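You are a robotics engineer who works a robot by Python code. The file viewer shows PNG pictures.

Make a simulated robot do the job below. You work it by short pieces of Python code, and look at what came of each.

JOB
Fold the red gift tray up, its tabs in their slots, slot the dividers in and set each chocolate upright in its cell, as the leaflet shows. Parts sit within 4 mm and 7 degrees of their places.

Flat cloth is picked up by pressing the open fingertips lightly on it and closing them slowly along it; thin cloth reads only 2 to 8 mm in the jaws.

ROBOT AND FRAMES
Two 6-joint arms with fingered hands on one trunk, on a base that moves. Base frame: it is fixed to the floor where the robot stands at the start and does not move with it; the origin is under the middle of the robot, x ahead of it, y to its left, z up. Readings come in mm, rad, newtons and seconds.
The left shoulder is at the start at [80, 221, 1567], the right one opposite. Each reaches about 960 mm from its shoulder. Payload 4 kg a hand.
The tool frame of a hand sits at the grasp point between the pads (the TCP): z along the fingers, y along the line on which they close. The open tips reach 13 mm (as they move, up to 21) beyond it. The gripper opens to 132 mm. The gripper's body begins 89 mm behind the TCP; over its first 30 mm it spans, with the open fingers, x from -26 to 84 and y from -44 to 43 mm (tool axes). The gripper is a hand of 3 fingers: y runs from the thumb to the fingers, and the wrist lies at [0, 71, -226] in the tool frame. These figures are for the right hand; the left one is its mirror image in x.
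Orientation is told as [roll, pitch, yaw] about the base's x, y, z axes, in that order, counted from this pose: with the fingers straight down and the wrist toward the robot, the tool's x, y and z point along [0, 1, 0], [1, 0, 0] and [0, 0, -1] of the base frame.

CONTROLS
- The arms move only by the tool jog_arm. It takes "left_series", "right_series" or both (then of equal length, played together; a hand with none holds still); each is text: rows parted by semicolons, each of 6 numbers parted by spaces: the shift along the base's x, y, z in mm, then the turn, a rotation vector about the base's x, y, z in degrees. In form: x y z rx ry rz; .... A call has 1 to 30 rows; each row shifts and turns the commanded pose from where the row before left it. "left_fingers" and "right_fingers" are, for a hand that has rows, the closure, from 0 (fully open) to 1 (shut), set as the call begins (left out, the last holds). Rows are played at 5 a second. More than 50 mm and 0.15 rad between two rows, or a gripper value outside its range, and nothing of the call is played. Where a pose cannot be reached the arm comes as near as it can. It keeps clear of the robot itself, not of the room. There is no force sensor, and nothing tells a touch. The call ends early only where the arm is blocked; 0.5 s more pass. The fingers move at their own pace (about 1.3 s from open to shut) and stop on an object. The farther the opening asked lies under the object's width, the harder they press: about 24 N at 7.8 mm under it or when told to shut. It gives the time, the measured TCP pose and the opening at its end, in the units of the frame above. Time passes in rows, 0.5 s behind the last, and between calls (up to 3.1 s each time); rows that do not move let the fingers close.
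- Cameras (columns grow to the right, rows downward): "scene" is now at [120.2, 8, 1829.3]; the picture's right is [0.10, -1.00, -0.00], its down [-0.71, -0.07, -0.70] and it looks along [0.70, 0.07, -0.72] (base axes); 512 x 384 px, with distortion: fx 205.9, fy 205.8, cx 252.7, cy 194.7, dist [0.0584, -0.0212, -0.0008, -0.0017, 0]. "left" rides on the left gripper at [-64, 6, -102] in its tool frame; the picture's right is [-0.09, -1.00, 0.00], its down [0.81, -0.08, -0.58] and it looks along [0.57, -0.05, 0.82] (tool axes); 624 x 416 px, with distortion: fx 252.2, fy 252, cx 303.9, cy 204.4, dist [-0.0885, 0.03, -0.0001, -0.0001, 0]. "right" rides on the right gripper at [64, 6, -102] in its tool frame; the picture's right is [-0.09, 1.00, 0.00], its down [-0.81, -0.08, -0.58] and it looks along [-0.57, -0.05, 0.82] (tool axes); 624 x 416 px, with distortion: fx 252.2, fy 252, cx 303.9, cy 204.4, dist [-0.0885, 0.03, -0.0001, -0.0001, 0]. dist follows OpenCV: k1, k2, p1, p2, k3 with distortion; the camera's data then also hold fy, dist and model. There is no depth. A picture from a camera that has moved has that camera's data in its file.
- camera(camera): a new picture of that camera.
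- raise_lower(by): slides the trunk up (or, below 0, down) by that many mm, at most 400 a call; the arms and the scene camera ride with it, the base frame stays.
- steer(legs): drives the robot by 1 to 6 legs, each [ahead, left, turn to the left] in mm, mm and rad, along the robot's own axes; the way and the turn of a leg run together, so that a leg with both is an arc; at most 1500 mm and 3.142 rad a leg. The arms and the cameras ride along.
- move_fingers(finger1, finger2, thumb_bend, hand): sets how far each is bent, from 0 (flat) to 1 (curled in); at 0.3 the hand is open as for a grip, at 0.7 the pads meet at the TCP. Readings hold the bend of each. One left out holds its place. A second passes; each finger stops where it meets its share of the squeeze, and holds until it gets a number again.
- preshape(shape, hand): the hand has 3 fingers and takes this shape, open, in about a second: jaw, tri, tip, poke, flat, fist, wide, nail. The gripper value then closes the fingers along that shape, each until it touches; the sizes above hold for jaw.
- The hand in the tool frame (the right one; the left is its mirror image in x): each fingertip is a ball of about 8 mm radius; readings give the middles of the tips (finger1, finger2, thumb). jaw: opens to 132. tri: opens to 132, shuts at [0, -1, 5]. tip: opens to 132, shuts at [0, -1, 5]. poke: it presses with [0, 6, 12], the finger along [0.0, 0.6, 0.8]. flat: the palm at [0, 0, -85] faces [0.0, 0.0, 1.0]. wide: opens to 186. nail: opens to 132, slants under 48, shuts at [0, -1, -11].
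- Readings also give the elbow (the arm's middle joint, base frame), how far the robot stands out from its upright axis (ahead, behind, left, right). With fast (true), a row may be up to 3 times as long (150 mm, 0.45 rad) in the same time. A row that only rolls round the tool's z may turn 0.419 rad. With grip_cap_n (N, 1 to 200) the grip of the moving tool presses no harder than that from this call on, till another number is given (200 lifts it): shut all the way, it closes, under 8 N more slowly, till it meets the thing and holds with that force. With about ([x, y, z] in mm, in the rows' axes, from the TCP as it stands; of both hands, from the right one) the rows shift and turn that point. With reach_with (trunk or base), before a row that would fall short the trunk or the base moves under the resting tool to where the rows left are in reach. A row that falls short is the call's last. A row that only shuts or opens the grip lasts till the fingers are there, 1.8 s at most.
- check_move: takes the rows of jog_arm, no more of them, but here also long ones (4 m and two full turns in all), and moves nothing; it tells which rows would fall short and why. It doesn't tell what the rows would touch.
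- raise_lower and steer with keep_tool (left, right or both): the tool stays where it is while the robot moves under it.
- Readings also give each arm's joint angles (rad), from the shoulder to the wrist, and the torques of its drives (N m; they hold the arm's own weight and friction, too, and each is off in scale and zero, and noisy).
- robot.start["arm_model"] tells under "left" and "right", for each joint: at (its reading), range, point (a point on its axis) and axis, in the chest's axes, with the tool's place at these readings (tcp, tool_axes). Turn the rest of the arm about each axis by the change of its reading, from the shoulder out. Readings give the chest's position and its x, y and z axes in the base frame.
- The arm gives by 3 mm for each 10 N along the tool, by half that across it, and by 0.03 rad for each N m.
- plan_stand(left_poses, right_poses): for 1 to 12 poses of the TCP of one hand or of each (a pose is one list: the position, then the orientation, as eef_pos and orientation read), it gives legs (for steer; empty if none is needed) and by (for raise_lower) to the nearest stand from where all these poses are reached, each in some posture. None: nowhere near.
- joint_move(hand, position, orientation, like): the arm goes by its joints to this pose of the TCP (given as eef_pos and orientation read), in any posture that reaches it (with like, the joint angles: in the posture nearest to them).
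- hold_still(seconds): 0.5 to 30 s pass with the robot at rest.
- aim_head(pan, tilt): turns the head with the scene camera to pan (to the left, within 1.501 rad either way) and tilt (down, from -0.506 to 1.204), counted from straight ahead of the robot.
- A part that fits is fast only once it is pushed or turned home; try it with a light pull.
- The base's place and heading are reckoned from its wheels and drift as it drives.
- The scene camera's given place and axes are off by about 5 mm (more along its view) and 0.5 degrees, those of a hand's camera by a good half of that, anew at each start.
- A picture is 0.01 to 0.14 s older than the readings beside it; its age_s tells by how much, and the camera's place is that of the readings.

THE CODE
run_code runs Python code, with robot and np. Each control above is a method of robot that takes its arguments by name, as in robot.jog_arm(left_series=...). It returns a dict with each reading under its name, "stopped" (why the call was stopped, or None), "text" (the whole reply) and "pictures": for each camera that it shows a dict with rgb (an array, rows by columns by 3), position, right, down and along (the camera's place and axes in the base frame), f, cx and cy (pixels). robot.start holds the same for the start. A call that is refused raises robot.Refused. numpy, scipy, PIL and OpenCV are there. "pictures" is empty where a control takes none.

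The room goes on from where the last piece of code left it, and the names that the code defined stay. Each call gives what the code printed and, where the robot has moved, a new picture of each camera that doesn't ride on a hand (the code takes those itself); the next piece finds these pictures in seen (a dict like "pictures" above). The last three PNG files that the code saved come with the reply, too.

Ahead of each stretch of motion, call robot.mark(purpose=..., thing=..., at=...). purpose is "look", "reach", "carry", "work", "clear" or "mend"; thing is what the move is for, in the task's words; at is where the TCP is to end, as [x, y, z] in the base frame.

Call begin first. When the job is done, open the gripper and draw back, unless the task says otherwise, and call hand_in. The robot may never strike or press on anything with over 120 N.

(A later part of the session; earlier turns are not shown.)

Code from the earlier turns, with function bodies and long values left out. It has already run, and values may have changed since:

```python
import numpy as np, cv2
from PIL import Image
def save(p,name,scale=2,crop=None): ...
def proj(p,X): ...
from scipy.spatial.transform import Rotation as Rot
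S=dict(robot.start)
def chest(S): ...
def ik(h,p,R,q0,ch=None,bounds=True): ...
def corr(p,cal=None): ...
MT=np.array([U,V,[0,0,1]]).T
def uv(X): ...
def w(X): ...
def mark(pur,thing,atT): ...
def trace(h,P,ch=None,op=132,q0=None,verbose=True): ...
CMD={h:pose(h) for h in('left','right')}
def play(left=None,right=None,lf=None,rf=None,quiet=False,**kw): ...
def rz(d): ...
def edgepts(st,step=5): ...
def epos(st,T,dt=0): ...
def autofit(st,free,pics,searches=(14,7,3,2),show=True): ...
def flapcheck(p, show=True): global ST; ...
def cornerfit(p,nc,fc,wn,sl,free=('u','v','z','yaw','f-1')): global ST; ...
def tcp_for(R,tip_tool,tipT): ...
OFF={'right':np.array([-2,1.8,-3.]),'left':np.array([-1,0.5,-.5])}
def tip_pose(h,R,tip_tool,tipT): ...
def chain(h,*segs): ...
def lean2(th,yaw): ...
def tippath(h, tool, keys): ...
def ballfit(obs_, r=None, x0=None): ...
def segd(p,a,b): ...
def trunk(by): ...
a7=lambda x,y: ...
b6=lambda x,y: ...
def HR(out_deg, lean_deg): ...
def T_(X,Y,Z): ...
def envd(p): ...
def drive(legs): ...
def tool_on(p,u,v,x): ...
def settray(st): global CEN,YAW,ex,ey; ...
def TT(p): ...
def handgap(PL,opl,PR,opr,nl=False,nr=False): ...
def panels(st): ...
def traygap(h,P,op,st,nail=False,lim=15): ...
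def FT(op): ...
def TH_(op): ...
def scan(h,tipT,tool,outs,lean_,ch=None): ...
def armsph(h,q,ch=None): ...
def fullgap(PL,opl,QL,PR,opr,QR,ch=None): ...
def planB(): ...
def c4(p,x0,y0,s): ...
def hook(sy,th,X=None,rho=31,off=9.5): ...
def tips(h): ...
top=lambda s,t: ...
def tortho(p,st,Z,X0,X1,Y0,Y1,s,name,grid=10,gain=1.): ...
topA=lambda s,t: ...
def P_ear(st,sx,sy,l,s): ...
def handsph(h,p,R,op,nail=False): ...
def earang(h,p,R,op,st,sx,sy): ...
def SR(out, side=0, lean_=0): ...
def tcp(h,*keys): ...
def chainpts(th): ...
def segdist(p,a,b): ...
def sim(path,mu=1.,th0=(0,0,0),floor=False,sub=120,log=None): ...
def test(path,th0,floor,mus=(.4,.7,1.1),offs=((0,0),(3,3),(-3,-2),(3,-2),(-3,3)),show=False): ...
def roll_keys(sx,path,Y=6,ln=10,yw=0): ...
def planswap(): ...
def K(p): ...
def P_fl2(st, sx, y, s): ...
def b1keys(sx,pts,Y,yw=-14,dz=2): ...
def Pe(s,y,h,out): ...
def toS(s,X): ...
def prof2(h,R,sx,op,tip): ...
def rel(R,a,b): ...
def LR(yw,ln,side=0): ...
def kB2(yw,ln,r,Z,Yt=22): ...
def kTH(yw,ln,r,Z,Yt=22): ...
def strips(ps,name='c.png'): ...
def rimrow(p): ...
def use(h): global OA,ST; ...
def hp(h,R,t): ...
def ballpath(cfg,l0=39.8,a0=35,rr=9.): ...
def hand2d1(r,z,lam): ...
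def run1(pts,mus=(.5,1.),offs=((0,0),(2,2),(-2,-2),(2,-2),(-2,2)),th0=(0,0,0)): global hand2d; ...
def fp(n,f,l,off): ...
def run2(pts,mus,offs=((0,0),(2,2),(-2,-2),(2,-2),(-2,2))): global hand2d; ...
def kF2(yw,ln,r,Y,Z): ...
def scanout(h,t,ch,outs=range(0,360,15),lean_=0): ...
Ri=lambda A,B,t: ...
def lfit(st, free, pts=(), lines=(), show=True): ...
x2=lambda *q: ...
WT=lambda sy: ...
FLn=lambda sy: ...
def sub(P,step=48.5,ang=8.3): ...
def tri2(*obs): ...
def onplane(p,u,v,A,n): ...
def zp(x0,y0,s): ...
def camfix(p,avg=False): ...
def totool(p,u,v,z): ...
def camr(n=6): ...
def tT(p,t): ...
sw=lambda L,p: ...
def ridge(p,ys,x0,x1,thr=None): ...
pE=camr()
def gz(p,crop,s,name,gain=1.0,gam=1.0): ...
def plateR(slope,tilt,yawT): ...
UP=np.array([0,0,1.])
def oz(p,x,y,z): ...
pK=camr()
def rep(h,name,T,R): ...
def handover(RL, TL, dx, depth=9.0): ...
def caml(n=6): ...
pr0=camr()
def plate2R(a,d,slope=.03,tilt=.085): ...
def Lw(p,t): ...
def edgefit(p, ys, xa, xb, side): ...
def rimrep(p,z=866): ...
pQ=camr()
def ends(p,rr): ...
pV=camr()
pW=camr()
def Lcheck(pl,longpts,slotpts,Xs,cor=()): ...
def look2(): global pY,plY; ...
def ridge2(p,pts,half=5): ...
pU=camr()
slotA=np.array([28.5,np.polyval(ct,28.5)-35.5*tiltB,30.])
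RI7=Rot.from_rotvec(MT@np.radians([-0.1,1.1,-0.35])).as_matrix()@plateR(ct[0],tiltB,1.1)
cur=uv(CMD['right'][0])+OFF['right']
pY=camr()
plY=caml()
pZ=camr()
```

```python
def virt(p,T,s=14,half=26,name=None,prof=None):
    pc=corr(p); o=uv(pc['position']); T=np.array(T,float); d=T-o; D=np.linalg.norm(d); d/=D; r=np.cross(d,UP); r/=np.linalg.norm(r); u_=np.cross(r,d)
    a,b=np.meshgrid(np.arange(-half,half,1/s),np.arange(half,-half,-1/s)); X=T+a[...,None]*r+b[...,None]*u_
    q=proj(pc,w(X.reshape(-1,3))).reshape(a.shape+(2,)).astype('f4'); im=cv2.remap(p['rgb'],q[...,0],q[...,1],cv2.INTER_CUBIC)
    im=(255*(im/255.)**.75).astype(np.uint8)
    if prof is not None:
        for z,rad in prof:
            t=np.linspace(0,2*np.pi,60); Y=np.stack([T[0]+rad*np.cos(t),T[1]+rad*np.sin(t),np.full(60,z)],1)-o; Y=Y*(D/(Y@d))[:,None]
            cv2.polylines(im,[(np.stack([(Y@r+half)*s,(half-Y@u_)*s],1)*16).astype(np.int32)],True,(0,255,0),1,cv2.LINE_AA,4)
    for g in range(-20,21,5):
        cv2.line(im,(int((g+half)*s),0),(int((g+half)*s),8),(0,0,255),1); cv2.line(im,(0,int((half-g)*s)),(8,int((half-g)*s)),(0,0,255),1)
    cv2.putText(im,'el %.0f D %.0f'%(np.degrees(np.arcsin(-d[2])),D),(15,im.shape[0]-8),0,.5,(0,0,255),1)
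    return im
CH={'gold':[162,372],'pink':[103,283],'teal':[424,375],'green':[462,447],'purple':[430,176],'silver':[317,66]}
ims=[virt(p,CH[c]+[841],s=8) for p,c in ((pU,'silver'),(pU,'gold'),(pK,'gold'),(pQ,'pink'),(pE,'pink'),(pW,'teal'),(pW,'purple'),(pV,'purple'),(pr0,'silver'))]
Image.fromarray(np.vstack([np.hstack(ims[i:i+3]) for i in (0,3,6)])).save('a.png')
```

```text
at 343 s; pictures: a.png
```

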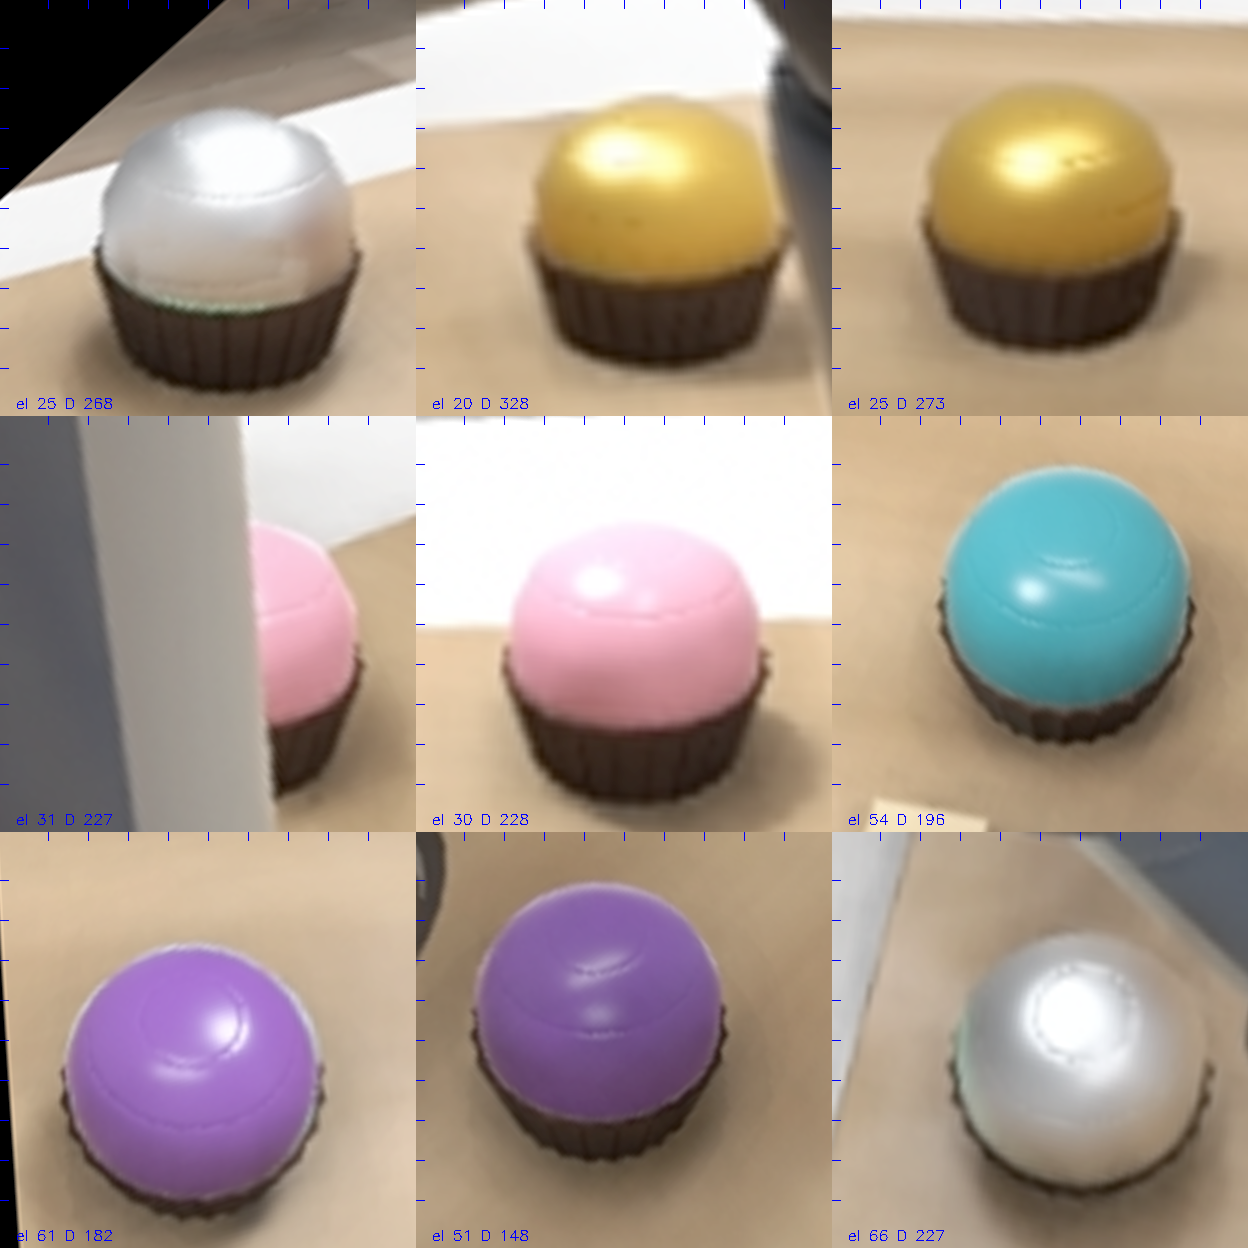

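```python
from scipy.ndimage import map_coordinates, gaussian_filter
from scipy.spatial import ConvexHull
from scipy.optimize import minimize
PROF=[(0,13.3),(12,16.2),(19,15.3),(25,12.6),(28.8,6.5),(30,1)]
_t=np.linspace(0,2*np.pi,72,endpoint=False)
def chpts(c,prof=None,ax=None):
    X=np.vstack([np.stack([r*np.cos(_t),r*np.sin(_t),np.full(72,z)],1) for z,r in (prof or PROF)])
    if ax is not None: X=(X-[0,0,20])@Rot.from_rotvec(np.radians([ax[0],ax[1],0])).as_matrix().T+[0,0,20]
    return X+c
def sil(pc,c,prof=None,n=90,ax=None):
    q=proj(pc,w(chpts(c,prof,ax))); h=q[ConvexHull(q).vertices]; h=np.vstack([h,h[:1]]); s=np.r_[0,np.cumsum(np.linalg.norm(np.diff(h,axis=0),axis=1))]
    ss=np.linspace(0,s[-1],n,endpoint=False); P=np.stack([np.interp(ss,s,h[:,0]),np.interp(ss,s,h[:,1])],1); t=np.roll(P,-1,0)-np.roll(P,1,0); t/=np.linalg.norm(t,axis=1)[:,None]
    return P,np.stack([t[:,1],-t[:,0]],1)
def chscore(p,pc,c,prof=None,d=1.2,ax=None):
    P,N=sil(pc,c,prof,ax=ax); im=p.setdefault('_f',gaussian_filter(p['rgb'].astype(float),(.6,.6,0)))
    f=lambda Q:np.stack([map_coordinates(im[...,k],[Q[:,1],Q[:,0]],order=1,mode='nearest') for k in range(3)],1)
    return np.sqrt(np.linalg.norm(f(P+d*N)-f(P-d*N),axis=1)+2).mean()
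def chfit(p,c0,z=None,rng=6,prof=None):
    pc=corr(p); c0=np.array(c0,float); zz=c0[2] if z is None else z
    best=max(((chscore(p,pc,[c0[0]+a,c0[1]+b,zz],prof,2.),a,b) for a in np.arange(-rng,rng+.1,1.5) for b in np.arange(-rng,rng+.1,1.5)))
    x0=np.array([c0[0]+best[1],c0[1]+best[2]])
    r=minimize(lambda x:-chscore(p,pc,[x[0],x[1],zz],prof),x0,method='Nelder-Mead',options=dict(initial_simplex=x0+np.array([[0,0],[.8,0],[0,.8]]),xatol=.03,fatol=1e-3))
    c=np.array([*r.x,zz])
    if z is None:
        o=uv(pc['position']); dr=(c+[0,0,15]-o); dr/=abs(dr[2])
        r=minimize(lambda x:-chscore(p,pc,c+[x[0],x[1],0]+x[2]*dr,prof),[0,0,0],method='Nelder-Mead',options=dict(initial_simplex=np.array([[0,0,0],[.3,0,0],[0,.3,0],[0,0,3.]]),xatol=.03,fatol=1e-4))
        c=c+[r.x[0],r.x[1],0]+r.x[2]*dr
    return c,-r.fun
def chshow(p,c,s=8,half=26):
    return virt(p,np.array(c)+[0,0,15],s=s,half=half,prof=[(c[2]+z,r) for z,r in PROF[:5]])
ims=[]
for p,c in ((pU,'silver'),(pU,'gold'),(pK,'gold'),(pZ,'gold'),(pE,'pink'),(pW,'teal'),(pW,'purple'),(pV,'purple'),(pr0,'silver')):
    x,sc_=chfit(p,CH[c]+[824.5],z=824.5,rng=12); x2_,_=chfit(p,x,rng=1.5); print(c,x.round(1),round(sc_,1),x2_.round(1)); ims.append(chshow(p,x))
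Image.fromarray(np.vstack([np.hstack(ims[i:i+3]) for i in (0,3,6)])).save('a.png')
```

```text
silver [317.5  70.8 824.5] 9.5 [319.2  73.4 826.1]
gold [162.5 376.3 824.5] 10.7 [166. 375. 826.]
gold [163.3 377.1 824.5] 9.6 [163.3 376.6 824.8]
gold [163.3 376.9 824.5] 9.6 [163.1 377.7 824.1]
pink [106.2 284.2 824.5] 8.5 [107.7 284.  825.5]
teal [426.3 380.8 824.5] 8.3 [426.5 379.4 826.9]
purple [432.9 180.2 824.5] 7.9 [432.9 180.5 825. ]
purple [433.  182.8 824.5] 7.1 [431.3 180.9 827.6]
silver [314.6  77.2 824.5] 5.9 [301.2  76.8 800.9]
at 343 s; pictures: a.png
```

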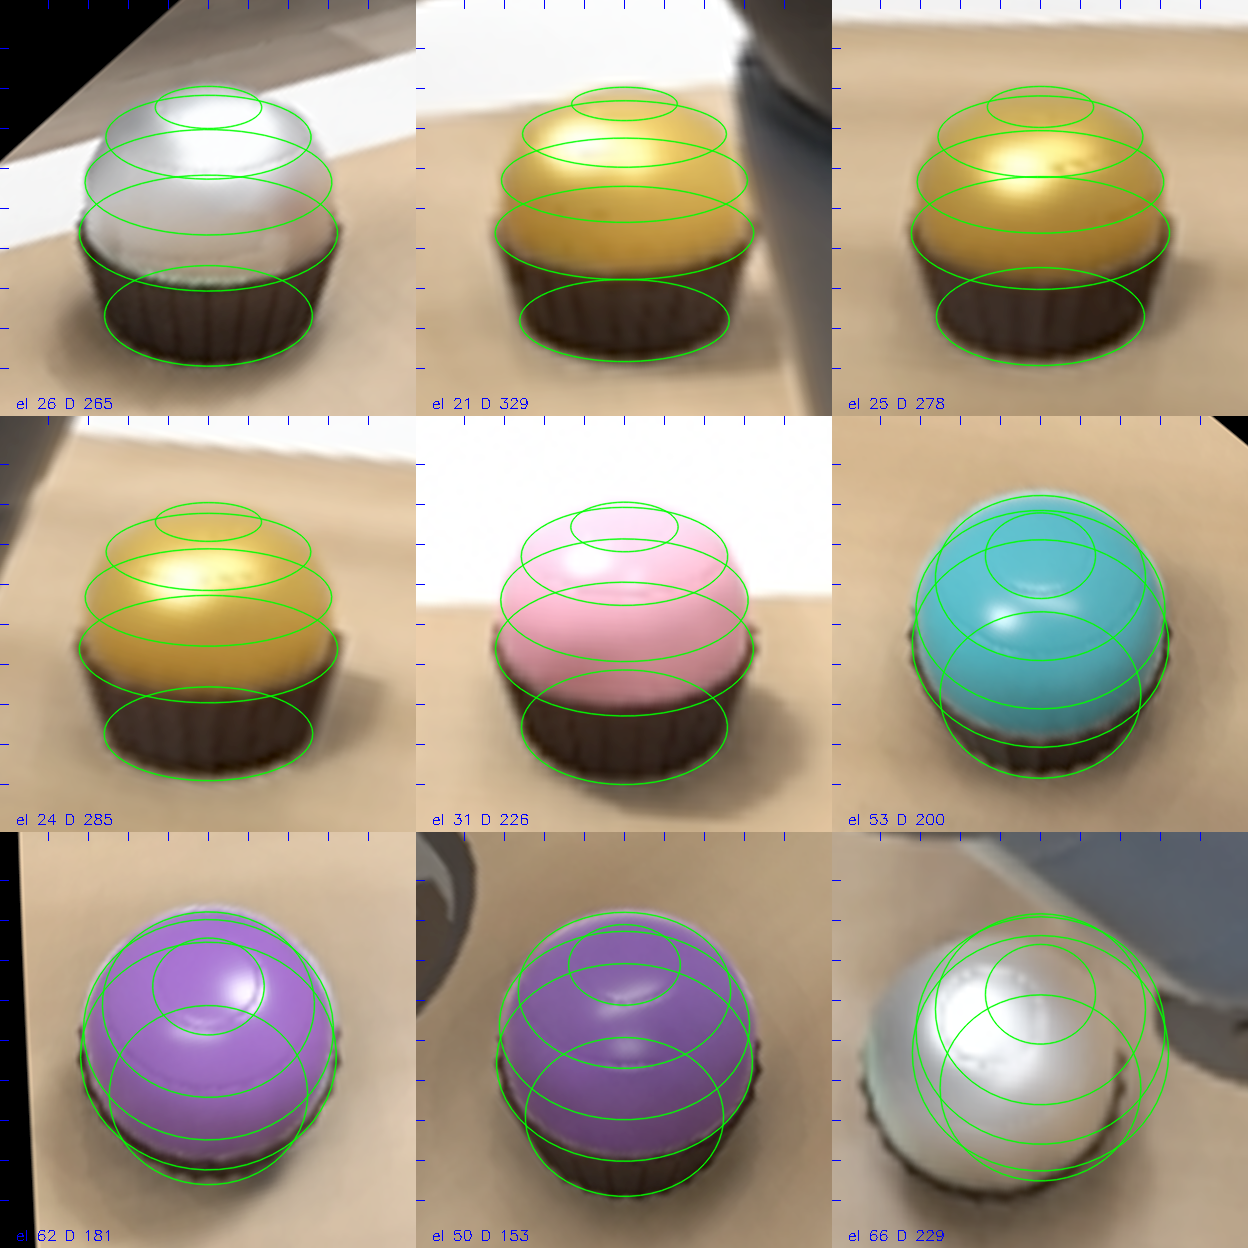

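```python
PROF=[(0,13.0),(13,16.4),(19.5,15.6),(25.3,13.0),(28.6,6.5),(29.5,1)]
CH={'gold':[163.3,377],'pink':[106.2,284.2],'teal':[426.3,380.5],'green':[464,452],'purple':[432.9,181],'silver':[319,71]}
CELL={'gold':(-60.3,30.3),'pink':(0,30.3),'teal':(60.3,30.3),'purple':(-60.3,-30.3),'silver':(0,-30.3),'green':(60.3,-30.3)}
def ikr(h,T,o,l=-4,dz=0):
    c,C=chest(S); sg=1 if h=='right' else -1
    best=None
    for q7 in (-2.5,-1,0.5,2):
        q,e=ik(h,w(np.array(T,float)),HR(o,l),[-.5*sg,.2,0,1.2,0,-1.4,q7],ch=(c+[0,0,dz],C),bounds=False)
        if best is None or e<best[1]-.01 : best=(q,e)
    q=best[0].copy(); q[6]=(q[6]+np.pi)%(2*np.pi)-np.pi
    return '%s e%.0f'%(q[[0,1,3,4,5,6]].round(2),best[1])
for c,os_ in (('purple',(45,)),('silver',(45,135)),('green',(135,)),('teal',(225,)),('pink',(225,315)),('gold',(315,))):
    for o in os_:
        for z in (866,905): print('place',c,o,z,'R',ikr('right',[*T_(*CELL[c],0)[:2],z],o),'L',ikr('left',[*T_(*CELL[c],0)[:2],z],o))
for c,os_ in (('purple',(180,110,45)),('silver',(45,90,135)),('green',(135,180,225)),('teal',(180,225)),('pink',(225,)),('gold',(225,290))):
    for o in os_:
        for z in (857,895): print('pick',c,o,z,'R',ikr('right',[*CH[c],z],o))
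for c in ('pink','gold'):
    for o in (300,315,340):
        for z in (857,895): print('pick',c,o,z,'L',ikr('left',[*CH[c],z],o))
print(S['chest position'])
```

```text
place purple 45 866 R [-0.7   0.36  1.01  0.63 -1.46  1.38] e0 L [-0.31  0.06  1.41 -0.3  -2.03 -0.52] e0
place purple 45 905 R [-0.7   0.32  1.18  0.63 -1.57  1.46] e0 L [-0.31  0.04  1.55 -0.32 -2.14 -0.56] e0
place silver 45 866 R [-0.6   0.24  1.18  0.62 -1.56  1.33] e0 L [-0.45  0.12  1.33 -0.21 -2.05 -0.37] e0
place silver 45 905 R [-0.6   0.21  1.33  0.62 -1.66  1.4 ] e0 L [-0.45  0.1   1.47 -0.23 -2.17 -0.4 ] e0
place silver 135 866 R [-0.73  0.4   0.95 -0.04 -1.97 -0.07] e0 L [-0.27  0.04  1.43  0.55 -1.78  1.1 ] e0
place silver 135 905 R [-0.73  0.36  1.12 -0.04 -2.11 -0.08] e0 L [-0.27  0.03  1.56  0.57 -1.88  1.16] e0
place green 135 866 R [-0.63  0.27  1.14 -0.1  -2.03 -0.18] e0 L [-0.41  0.1   1.36  0.59 -1.69  1.21] e0
place green 135 905 R [-0.63  0.24  1.29 -0.11 -2.15 -0.2 ] e0 L [-0.41  0.08  1.5   0.6  -1.79  1.28] e0
place teal 225 866 R [-0.65  0.23  1.2  -0.63 -1.37 -1.6 ] e0 L [-0.43  0.06  1.41  0.26 -0.89  2.69] e0
place teal 225 905 R [-0.65  0.2   1.34 -0.62 -1.47 -1.67] e0 L [-0.43  0.04  1.54  0.24 -1.    2.73] e0
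place pink 225 866 R [-0.75  0.35  1.02 -0.64 -1.38 -1.49] e0 L [-0.28 -0.    1.48  0.35 -0.94  2.52] e0
place pink 225 905 R [-0.75  0.32  1.18 -0.63 -1.49 -1.57] e0 L [-0.28 -0.02  1.61  0.33 -1.05  2.57] e0
place pink 315 866 R [-0.62  0.2   1.24  0.14 -0.82  2.91] e0 L [-0.47  0.08  1.39 -0.62 -1.31 -1.76] e0
place pink 315 905 R [-0.62  0.18  1.38  0.13 -0.94  2.93] e0 L [-0.47  0.06  1.52 -0.6  -1.4  -1.83] e0
place gold 315 866 R [-0.73  0.31  1.07  0.06 -0.76  3.04] e0 L [-0.33  0.01  1.46 -0.6  -1.24 -1.89] e0
place gold 315 905 R [-0.73  0.28  1.23  0.05 -0.89  3.05] e0 L [-0.33 -0.    1.6  -0.58 -1.33 -1.96] e0
pick purple 180 857 R [-0.27  0.11  1.33 -0.6  -1.61 -1.28] e0
pick purple 180 895 R [-0.27  0.08  1.46 -0.61 -1.71 -1.34] e0
pick purple 110 857 R [-0.17  0.23  1.16 -0.12 -2.01 -0.21] e0
pick purple 110 895 R [-0.17  0.21  1.31 -0.13 -2.13 -0.23] e0
pick purple 45 857 R [-0.04  0.18  1.23  0.46 -1.85  0.85] e0
pick purple 45 895 R [-0.04  0.15  1.38  0.48 -1.95  0.9 ] e0
pick silver 45 857 R [-0.38 -0.06  1.52  0.58 -1.71  1.17] e0
pick silver 45 895 R [-0.38 -0.08  1.65  0.59 -1.81  1.23] e0
pick silver 90 857 R [-0.46  0.02  1.43  0.29 -2.01  0.5 ] e0
pick silver 90 895 R [-0.46 -0.    1.56  0.31 -2.12  0.54] e0
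pick silver 135 857 R [-0.57  0.03  1.42 -0.15 -2.06 -0.25] e0
pick silver 135 895 R [-0.57  0.01  1.55 -0.16 -2.17 -0.27] e0
pick green 135 857 R [-0.09  0.88  0.21 -0.39 -1.42 -0.57] e99
pick green 135 895 R [-0.09  0.92  0.21 -0.39 -1.48 -0.59] e82
pick green 180 857 R [-0.12  0.85  0.21 -0.69 -1.11 -1.12] e76
pick green 180 895 R [-0.12  0.9   0.21 -0.67 -1.17 -1.17] e58
pick green 225 857 R [-0.1   0.83  0.21 -0.76 -0.68 -1.74] e50
pick green 225 895 R [-0.1   0.88  0.21 -0.71 -0.74 -1.81] e31
pick teal 180 857 R [-0.2   0.82  0.21 -0.66 -1.19 -1.08] e31
pick teal 180 895 R [-0.2   0.87  0.21 -0.65 -1.26 -1.12] e12
pick teal 225 857 R [-0.18  0.79  0.21 -0.77 -0.76 -1.68] e4
pick teal 225 895 R [-0.18  0.62  0.67 -0.61 -0.99 -1.92] e0
pick pink 225 857 R [-0.74  0.83  0.21 -0.72 -1.05 -1.24] e42
pick pink 225 895 R [-0.74  0.87  0.21 -0.7  -1.12 -1.29] e23
pick gold 225 857 R [-0.58  0.85  0.21 -0.76 -0.94 -1.35] e69
pick gold 225 895 R [-0.58  0.89  0.21 -0.73 -1.   -1.4 ] e51
pick gold 290 857 R [-0.52  0.82  0.21 -0.25 -0.36 -2.77] e43
pick gold 290 895 R [-0.52  0.87  0.21 -0.22 -0.44 -2.81] e23
pick pink 300 857 L [-0.19  0.24  1.15 -0.5  -0.96 -2.22] e0
pick pink 300 895 L [-0.19  0.22  1.3  -0.46 -1.06 -2.29] e0
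pick pink 315 857 L [-0.21  0.28  1.1  -0.59 -1.09 -1.93] e0
pick pink 315 895 L [-0.21  0.25  1.25 -0.56 -1.19 -2.01] e0
pick pink 340 857 L [-0.22  0.35  0.99 -0.65 -1.32 -1.53] e0
pick pink 340 895 L [-0.22  0.32  1.15 -0.63 -1.43 -1.61] e0
pick gold 300 857 L [-0.26  0.77  0.25 -0.72 -0.68 -1.86] e0
pick gold 300 895 L [-0.26  0.59  0.72 -0.55 -0.92 -2.1 ] e0
pick gold 315 857 L [-0.27  0.8   0.21 -0.77 -0.82 -1.59] e8
pick gold 315 895 L [-0.27  0.65  0.61 -0.64 -1.03 -1.8 ] e0
pick gold 340 857 L [-0.28  0.81  0.21 -0.73 -1.07 -1.25] e23
pick gold 340 895 L [-0.28  0.86  0.21 -0.7  -1.13 -1.3 ] e4
[658.8, -383.0, 1539.5]
at 343 s; pictures: none, as the robot has not moved
```

```python
def digits(yf,yt,zf=4.8,zt=3.5):
    out=[]
    for x,y,z,s in ((12,yf,zf,1),(-12,yf,zf,1),(0,-yt,zt,-1)):
        al=np.radians(np.interp(abs(y),[8,30,39],[50,33,23])); c=np.array([x,y,z]); d=np.array([0,s*np.sin(al),-np.cos(al)])
        out+=[(c+d*t,8+1.2*t/21) for t in np.arange(0,24,1.5)]
    return np.array([o[0] for o in out]),np.array([o[1] for o in out])
def boxdist(P,lo,hi): d=np.maximum(np.maximum(np.array(lo)-P,P-np.array(hi)),0); return np.linalg.norm(d,axis=1)
BOX=[([-87,-1.5,0],[87,1.5,35.6]),([-31.2,-57,0],[-28.2,57,35.6]),([28.2,-57,0],[31.2,57,35.6]),([-97,60,0],[97,62.2,40.5]),([-97,-62.2,0],[97,-60,40.5]),([-97,-62,0],[-90.8,62,42]),([90.8,-62,0],[97,62,42])]
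def cellclr(cell,out,lean,zb,hg=28.5,yf=15.2,yt=19.4):
    A=MT.T@HR(out,lean); P,r=digits(yf,yt); P=P@A.T; c0=(np.array([0,0,4.3])@A.T); P=P-c0+[cell[0],cell[1],zb+hg]
    return min((boxdist(P,lo,hi)-r).min() for lo,hi in BOX)
def mindrop(cell,out,lean,**k):
    for zb in np.arange(0,25,.25):
        if cellclr(cell,out,lean,zb,**k)>0.3: return zb
for c,os_ in (('purple',(35,45,55,225)),('silver',(35,45,55,225)),('green',(135,150,165,215,225,235,300)),('teal',(215,225,235))):
    print(c,{o:[mindrop(CELL[c],o,l) for l in (0,-4,-8)] for o in os_})
gz(pZ,(215,140,375,230),7,'a.png',1.3)
```

```text
purple {35: [np.float64(9.25), np.float64(10.75), np.float64(13.25)], 45: [np.float64(9.0), np.float64(7.5), np.float64(9.75)], 55: [np.float64(9.75), np.float64(10.0), np.float64(12.5)], 225: [np.float64(13.25), np.float64(11.5), np.float64(9.25)]}
silver {35: [np.float64(10.25), np.float64(8.75), np.float64(9.0)], 45: [np.float64(9.75), np.float64(8.25), np.float64(9.0)], 55: [np.float64(9.75), np.float64(10.0), np.float64(12.5)], 225: [np.float64(12.75), np.float64(11.0), np.float64(9.25)]}
green {135: [np.float64(9.0), np.float64(7.5), np.float64(9.75)], 150: [np.float64(9.5), np.float64(12.0), np.float64(14.5)], 165: [np.float64(12.5), np.float64(14.75), np.float64(16.75)], 215: [np.float64(10.75), np.float64(10.75), np.float64(13.25)], 225: [np.float64(12.75), np.float64(11.0), np.float64(9.75)], 235: [np.float64(13.5), np.float64(11.75), np.float64(10.0)], 300: [np.float64(13.5), np.float64(11.75), np.float64(10.0)]}
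teal {215: [np.float64(9.25), np.float64(10.75), np.float64(13.25)], 225: [np.float64(9.0), np.float64(7.5), np.float64(9.75)], 235: [np.float64(9.75), np.float64(10.0), np.float64(12.5)]}
at 343 s; pictures: a.png
```

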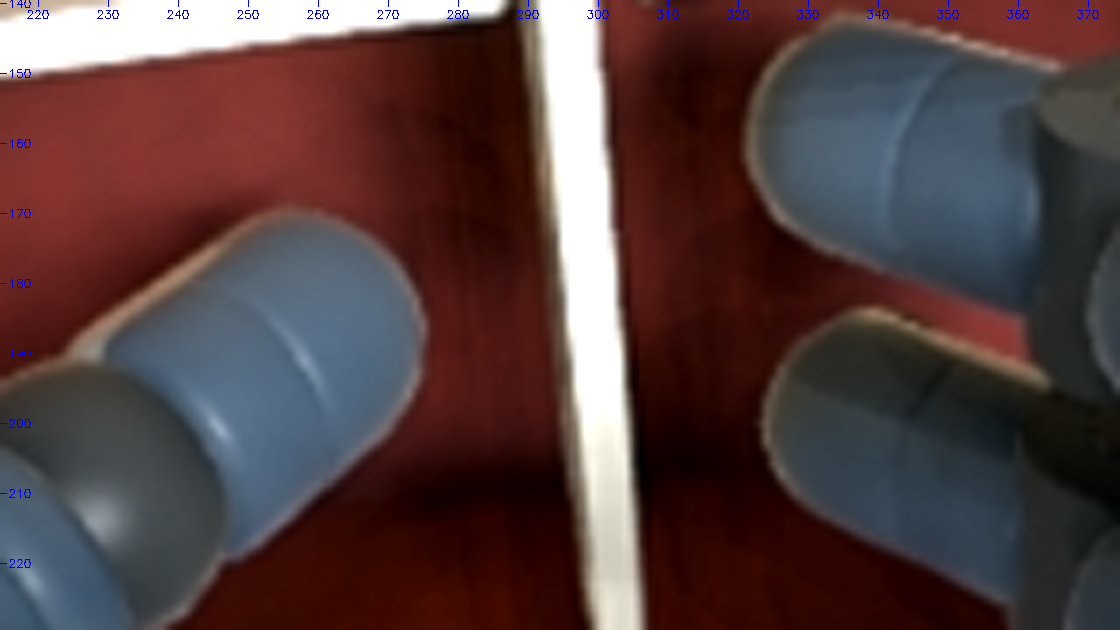

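```python
print(totool(pZ,258.6,186,4.2),totool(pZ,338.8,159.6,4.9),totool(pZ,340,200,4.9),S['right_fingertips'])
RC=Rot.from_rotvec(MT@np.radians([-0.5,0.5,0])).as_matrix()@HR(225,-4)
cur=uv(CMD['right'][0])+OFF['right']
hovP=np.array([*CH['purple'],890.])+[2,2,0]
P=sub(tcp('right',(RI7,cur+[0,0,20],1),(RI7,cur+[2,0,42],1),(Ri(RI7,RC,.85),hovP+[-30,0,14],5),(RC,hovP,2)))
Q=trace('right',P,op=30)
mark('reach','purple chocolate',hovP-[0,0,33])
play(right=P[:3],quiet=True) if False else None
play(right=P,rf=1-29/132)
pa=camr(); save(pa,'a.png',2)
x,sc_=chfit(pa,CH['purple']+[824.5],z=824.5); x2_,_=chfit(pa,x,rng=1.5); print(uv(pa['P0']),x.round(2),x2_.round(2)); Image.fromarray(np.hstack([chshow(pa,x,12),virt(pa,x+[0,0,15],12)])).save('b.png')
```

```text
[  1.43 -18.41   4.2 ] [11.64 20.54  4.9 ] [-10.82  20.9    4.9 ] [[11.5, 20.2, 4.9], [-11.6, 19.4, 5.3], [0.2, -21.0, 4.4]]
right ikerr 0.0 maxdq 0.19 q6 -1.79 -1.24 q7 -2.04 -0.94 {'leaflet': (101, 'finger', 9), 'table': (13, 'finger', 0), 'cab': (259, 'finger', 0), 'wall': (352, 'fore', 0), 'div': (40, 'finger', 0)}
right T [434.44 182.3  890.9 ] err [-8.96  1.1   0.6 ] rerr [ 0.25 -0.41  0.16] z [-0.05 -0.05 -1.  ] y [-0.7  -0.71  0.07] w 29.4 bend [0.61, 0.61, 0.61] q [-0.26 -0.04  0.    1.59 -0.56 -1.26 -2.02]
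   tips tool [[11.9, 21.4, 5.1], [-12.3, 22.8, 4.9], [0.0, -23.8, 4.3]] table [[427.6, 158.5, 887.4], [409.4, 174.6, 887.7], [451.0, 198.9, 884.9]]
[434.08 181.94 890.49] [433.21 179.52 824.5 ] [432.98 179.73 823.66]
at 346 s; pictures: scene, a.png, b.png
```

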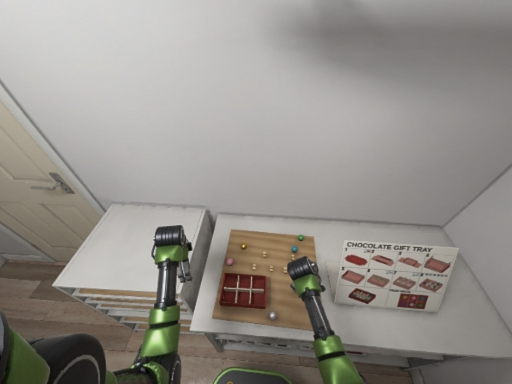

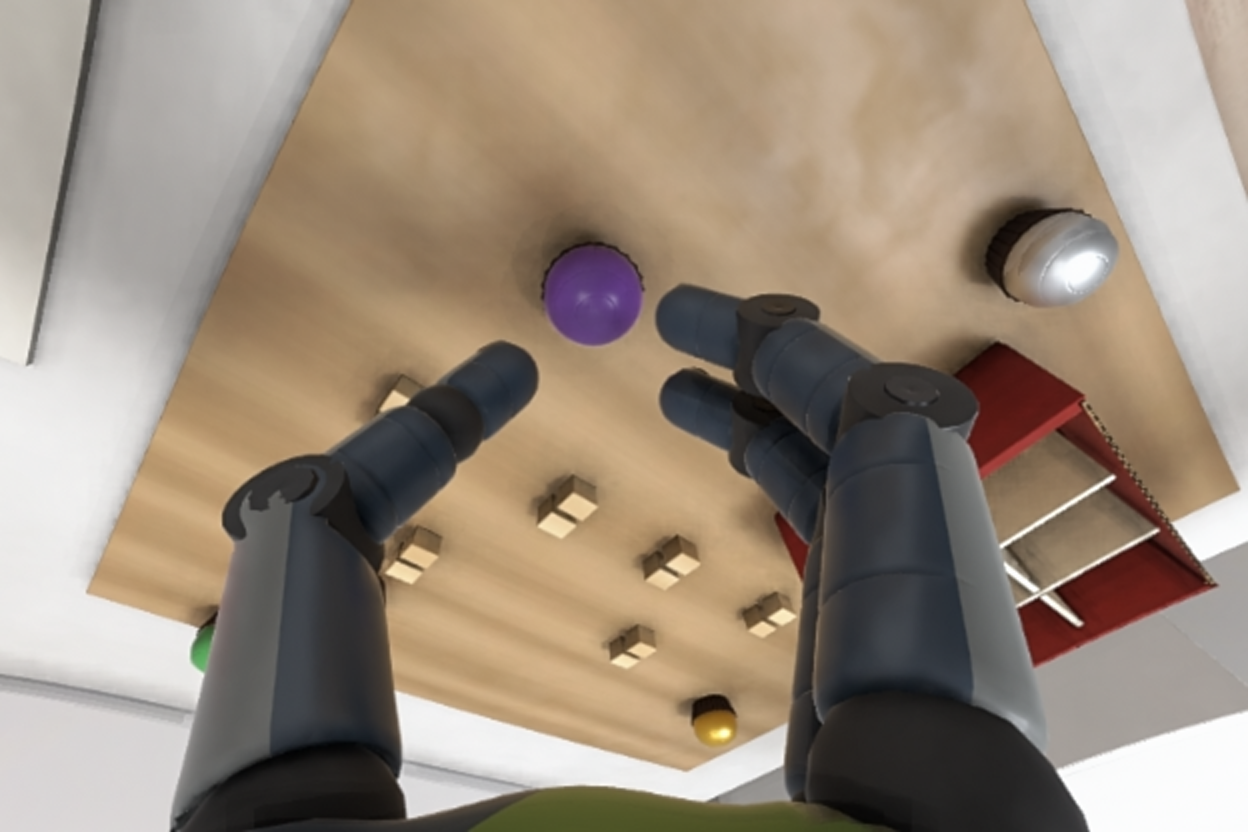

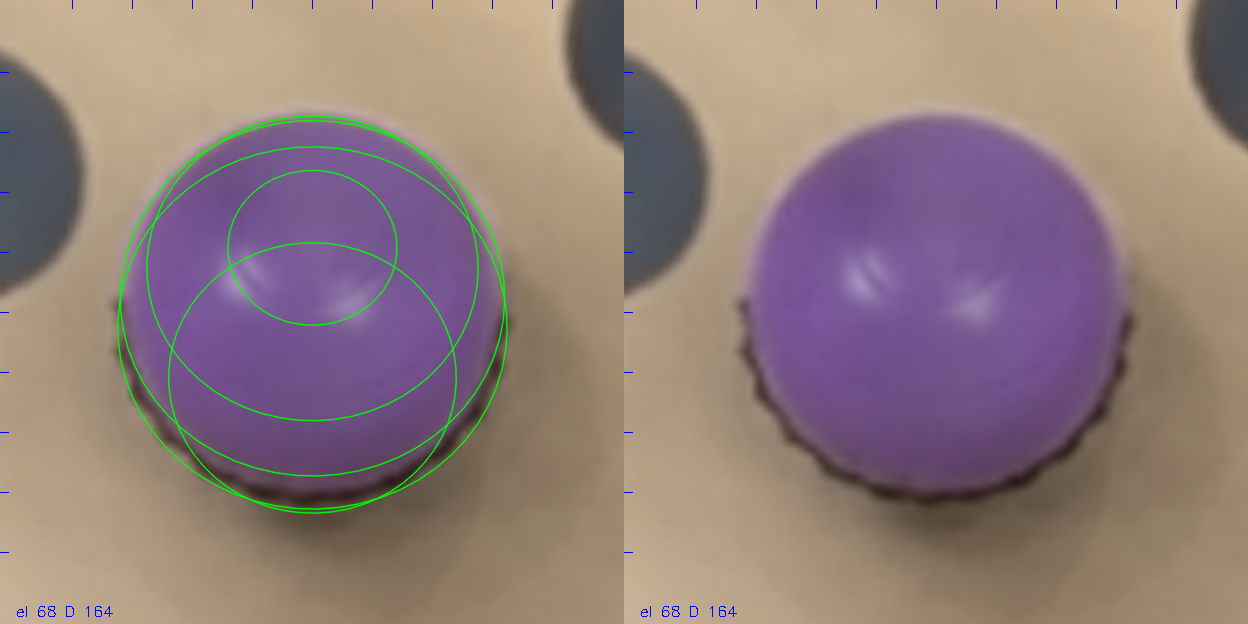

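```python
GT=np.array([0.6,3.2,4.4])
def godown(h,p,x,R,hg=28.,gt=None):
    gt=GT if gt is None else gt
    d=np.array([x[0],x[1],x[2]+hg])-uv(p['P0']+p['R0']@gt); cur=uv(CMD[h][0])+OFF[h]; print('d',d.round(1))
    play(**{h:tcp(h,(R,cur+[d[0],d[1],d[2]*.5],1),(R,cur+d,2))}); return cur+d
tg=godown('right',pa,[433.0,179.9,824.2],RC)
pb=camr(); x,sc_=chfit(pb,[433,179.9,824.2],z=824.2,rng=1.5); print(x.round(1), (pb['R0'].T@(w(x+[0,0,28])-pb['P0'])).round(1)); save(pb,'a.png',5,(200,110,400,260))
play(right=[CMD['right']]*2,rf=1,grip_cap_n=4)
pc_=camr(); save(pc_,'b.png',5,(200,110,400,260))
```

```text
d [  1.    0.9 -34.1]
right T [435.3  183.23 856.8 ] err [-9.07  1.15  0.64] rerr [ 0.62 -0.45  0.54] z [-0.05 -0.05 -1.  ] y [-0.7  -0.71  0.07] w 29.4 bend [0.61, 0.61, 0.61] q [-0.26 -0.02  0.    1.48 -0.58 -1.16 -1.96]
   tips tool [[11.9, 21.4, 5.1], [-12.3, 22.8, 4.9], [0.0, -23.8, 4.3]] table [[428.6, 159.4, 853.2], [410.3, 175.4, 853.5], [451.7, 200.0, 850.9]]
[432.2 179.9 824.2] [0.4 4.  4.4]
right T [435.42 183.41 856.8 ] err [-8.94  1.33  0.64] rerr [ 0.82 -0.57  0.43] z [-0.05 -0.04 -1.  ] y [-0.7  -0.71  0.06] w 21.6 bend [0.64, 0.64, 0.63] q [-0.26 -0.02  0.    1.48 -0.58 -1.16 -1.96]
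   tips tool [[12.5, 17.8, 5.1], [-11.5, 16.5, 4.9], [-0.7, -18.7, 4.1]] table [[431.6, 161.8, 852.8], [415.4, 179.5, 853.0], [447.8, 197.0, 851.5]]
at 348 s; pictures: scene, a.png, b.png
```

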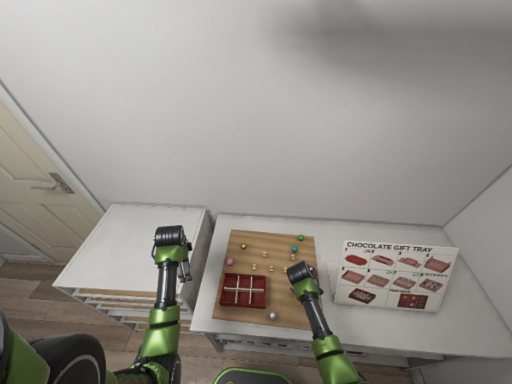

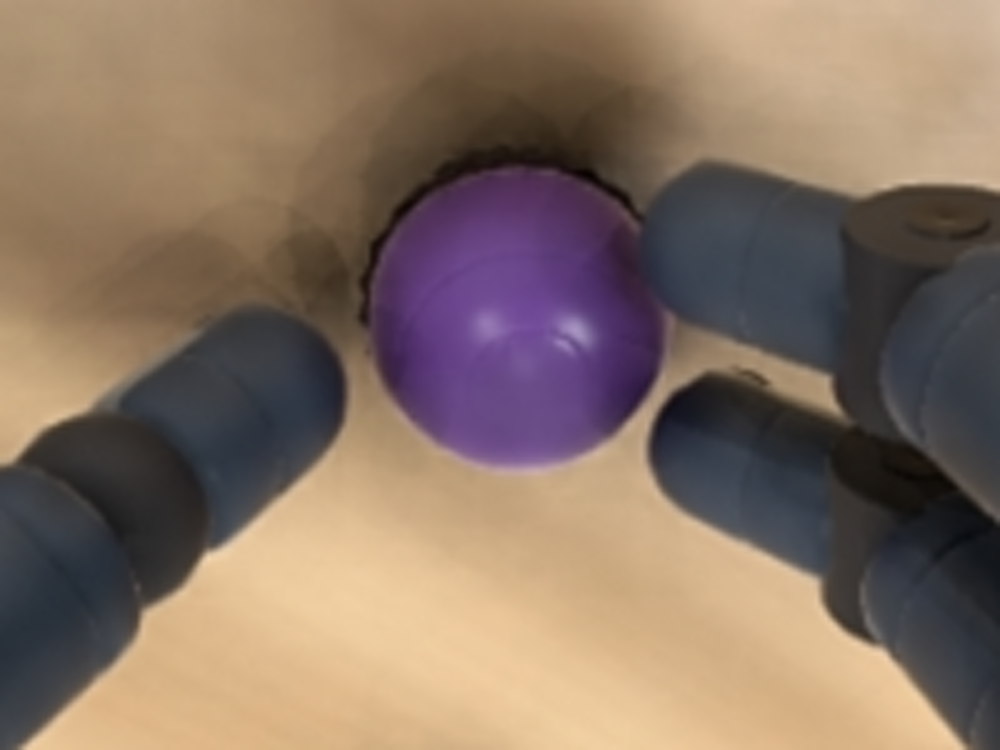

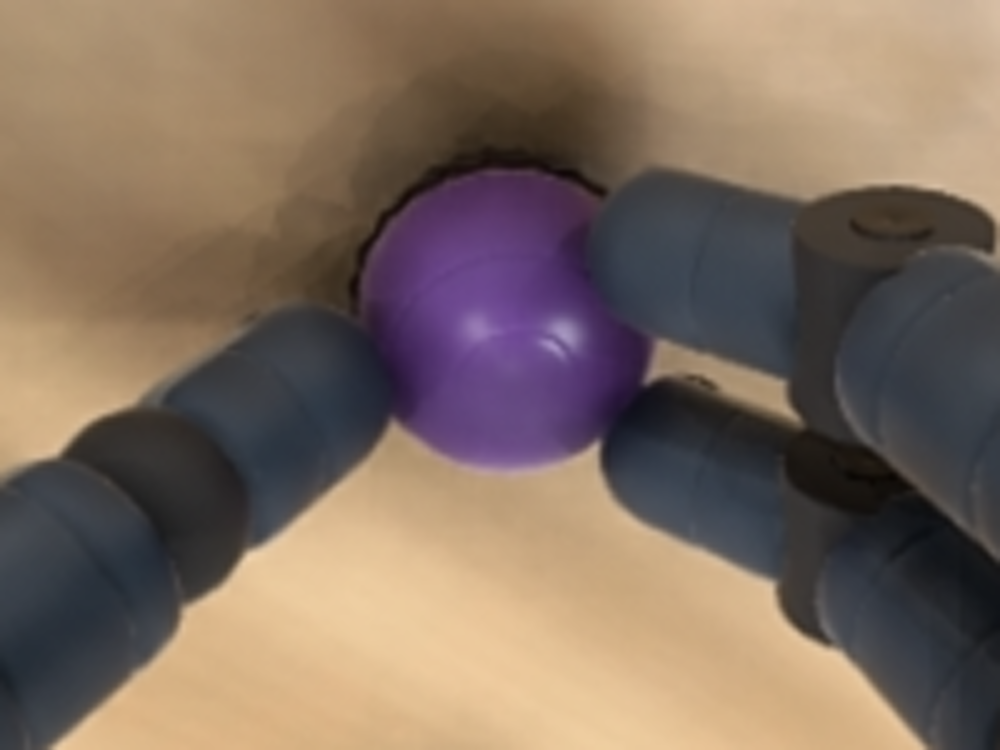

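```python
mark('carry','purple chocolate',tg+[0,0,15])
play(right=tcp('right',(RC,tg+[0,0,5],1),(RC,tg+[0,0,14],1)))
pd_=camr(); save(pd_,'a.png',5,(200,110,400,260))
```

```text
right T [435.4  185.11 871.9 ] err [-8.97  3.03  1.74] rerr [ 0.82 -0.57  0.43] z [-0.05 -0.04 -1.  ] y [-0.7  -0.71  0.06] w 10.4 bend [0.67, 0.67, 0.67] q [-0.26 -0.03  0.    1.53 -0.57 -1.19 -1.99]
   tips tool [[12.1, 14.5, 4.8], [-13.1, 12.7, 6.2], [-0.7, -13.8, 3.5]] table [[433.6, 166.1, 868.0], [416.9, 185.0, 866.6], [444.4, 195.3, 867.5]]
at 349 s; pictures: scene, a.png
```

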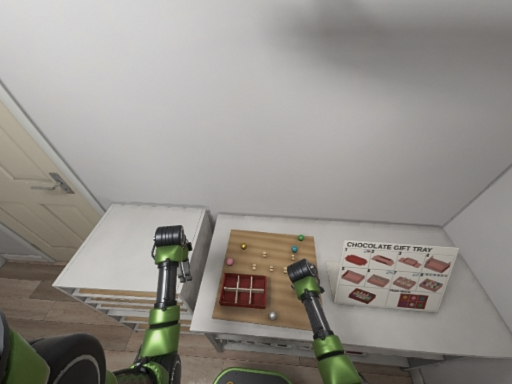

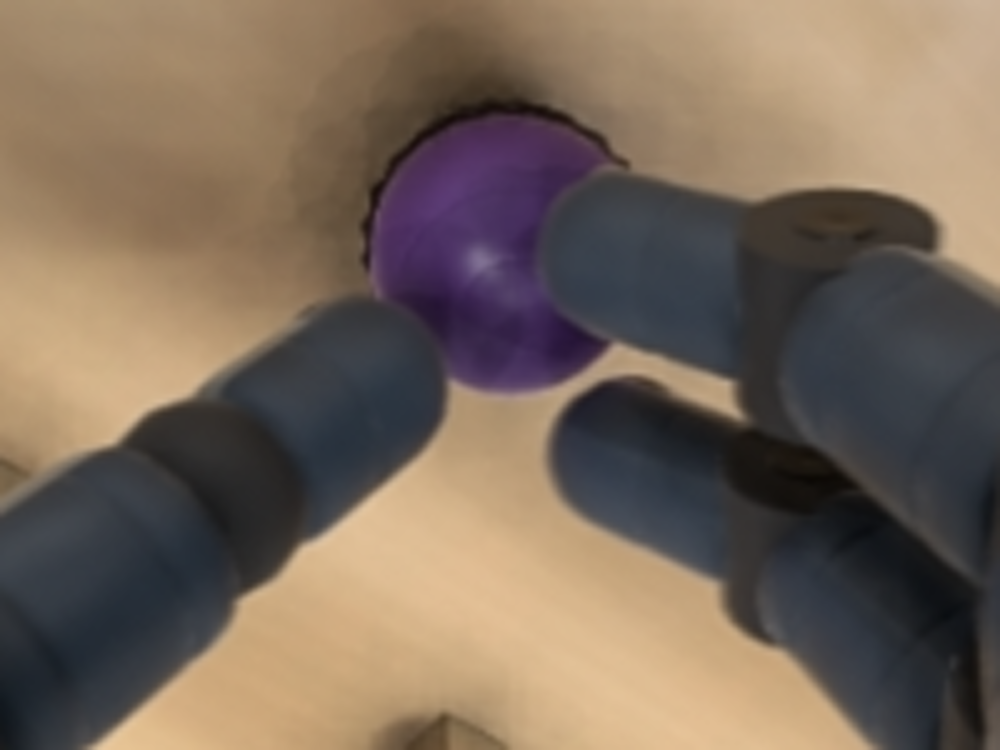

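```python
def cellclr(cell,out,lean,zb,hf=21.3,yf=20.0,yt=23.4,dt=0):
    A=MT.T@HR(out,lean); P,r=digits(yf,yt+dt,5.0,4.2); P=P@A.T; c0=(np.array([0,0,5.])@A.T); zf=(np.array([0,yf,5.])@A.T)[2]
    P=P+[cell[0]-c0[0],cell[1]-c0[1],zb+hf-zf]
    return min((boxdist(P,lo,hi)-r).min() for lo,hi in BOX)
f=lambda *a,**k: float(mindrop(*a,dt=2,**k))
for nm,cells,os_ in (('purple',[(-60.3,-30.3),(-59.4,-29.7)],(45,225,135,180)),('silver',[(0,-30.3),(0.7,-29.7)],(45,135,225,180)),('green',[(60.3,-30.3),(60.6,-29.5)],(135,215,225,180)),('teal',[(60.3,30.3),(61,30.8)],(225,))):
    for c in cells: print(nm,c,{o:[f(c,o,l) for l in (4,0,-4)] for o in os_})
x,sc_=chfit(pd_,[433,179.9,824.2],z=824.2,rng=3); print(x.round(1)); Image.fromarray(chshow(pd_,x,12)).save('a.png')
```

```text
purple (-60.3, -30.3) {45: [20.0, 20.0, 20.0], 225: [24.25, 24.0, 23.75], 135: [24.25, 24.0, 23.75], 180: [22.5, 22.0, 24.25]}
purple (-59.4, -29.7) {45: [20.5, 20.5, 20.5], 225: [23.0, 22.75, 22.75], 135: [23.0, 22.75, 22.25], 180: [21.75, 21.5, 24.5]}
silver (0, -30.3) {45: [20.5, 20.5, 20.5], 135: [20.5, 20.5, 20.5], 225: [23.75, 23.75, 23.5], 180: [18.25, 21.5, 24.5]}
silver (0.7, -29.7) {45: [21.0, 21.25, 21.0], 135: [20.5, 20.5, 20.5], 225: [23.0, 22.75, 22.75], 180: [18.5, 21.75, 24.75]}
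Traceback (most recent call last):
  File "code312", line 7, in <module>
    for c in cells: print(nm,c,{o:[f(c,o,l) for l in (4,0,-4)] for o in os_})
                                   ~^^^^^^^
  File "code312", line 5, in <lambda>
    f=lambda *a,**k: float(mindrop(*a,dt=2,**k))
                     ~~~~~^^^^^^^^^^^^^^^^^^^^^^
TypeError: float() argument must be a string or a real number, not 'NoneType'
at 349 s; pictures: none, as the robot has not moved
```

```python
print(S['right_grip_width'])
pd_=camr(); x,sc_=chfit(pd_,[433,180.5,824.2],z=824.2,rng=1.5); print(x.round(1))
GT=np.array([0.6,2.8,4.6])
d=np.array([432.9,180.6,824.2+20.3])-uv(pd_['P0']+pd_['R0']@GT); cur=uv(CMD['right'][0])+OFF['right']; print(d)
mark('mend','purple chocolate',cur+d)
tg=cur+d
play(right=tcp('right',(RC,cur+[d[0],d[1],0],2),(RC,cur+d*[1,1,.5],1),(RC,tg,2)),rf=1-37/132,grip_cap_n=5)
pb=camr(); x,sc_=chfit(pb,[433,180.5,824.2],z=824.2,rng=1.5); print(x.round(1), (pb['R0'].T@(w(x+[0,0,20.3])-pb['P0'])).round(1)); save(pb,'a.png',5,(200,110,400,260))
play(right=[CMD['right']]*2,rf=1,grip_cap_n=5)
pc_=camr(); save(pc_,'b.png',5,(200,110,400,260))
```

```text
10.4
[432.6 182.  824.2]
[  0.07  -2.28 -21.82]
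right T [436.97 181.87 850.  ] err [-7.47  2.07  1.67] rerr [ 0.82 -0.57  0.31] z [-0.05 -0.04 -1.  ] y [-0.7  -0.71  0.06] w 36.2 bend [0.59, 0.59, 0.59] q [-0.25 -0.02  0.    1.46 -0.58 -1.14 -1.95]
   tips tool [[12.1, 25.1, 5.5], [-12.5, 25.9, 5.2], [-0.1, -26.4, 4.0]] table [[427.7, 155.3, 846.1], [409.7, 172.1, 846.5], [455.2, 200.5, 844.3]]
[433.4 180.7 824.2] [-1.5  2.5  5.2]
right T [437.33 181.84 849.2 ] err [-7.11  2.04  0.87] rerr [ 0.82 -0.57  0.43] z [-0.05 -0.04 -1.  ] y [-0.7  -0.71  0.06] w 23.2 bend [0.63, 0.62, 0.63] q [-0.25 -0.02  0.    1.46 -0.58 -1.14 -1.95]
   tips tool [[11.8, 19.9, 5.7], [-12.5, 20.7, 5.0], [0.6, -20.6, 3.4]] table [[431.5, 159.2, 844.8], [413.7, 175.7, 845.6], [452.0, 195.9, 844.5]]
at 352 s; pictures: scene, a.png, b.png
```

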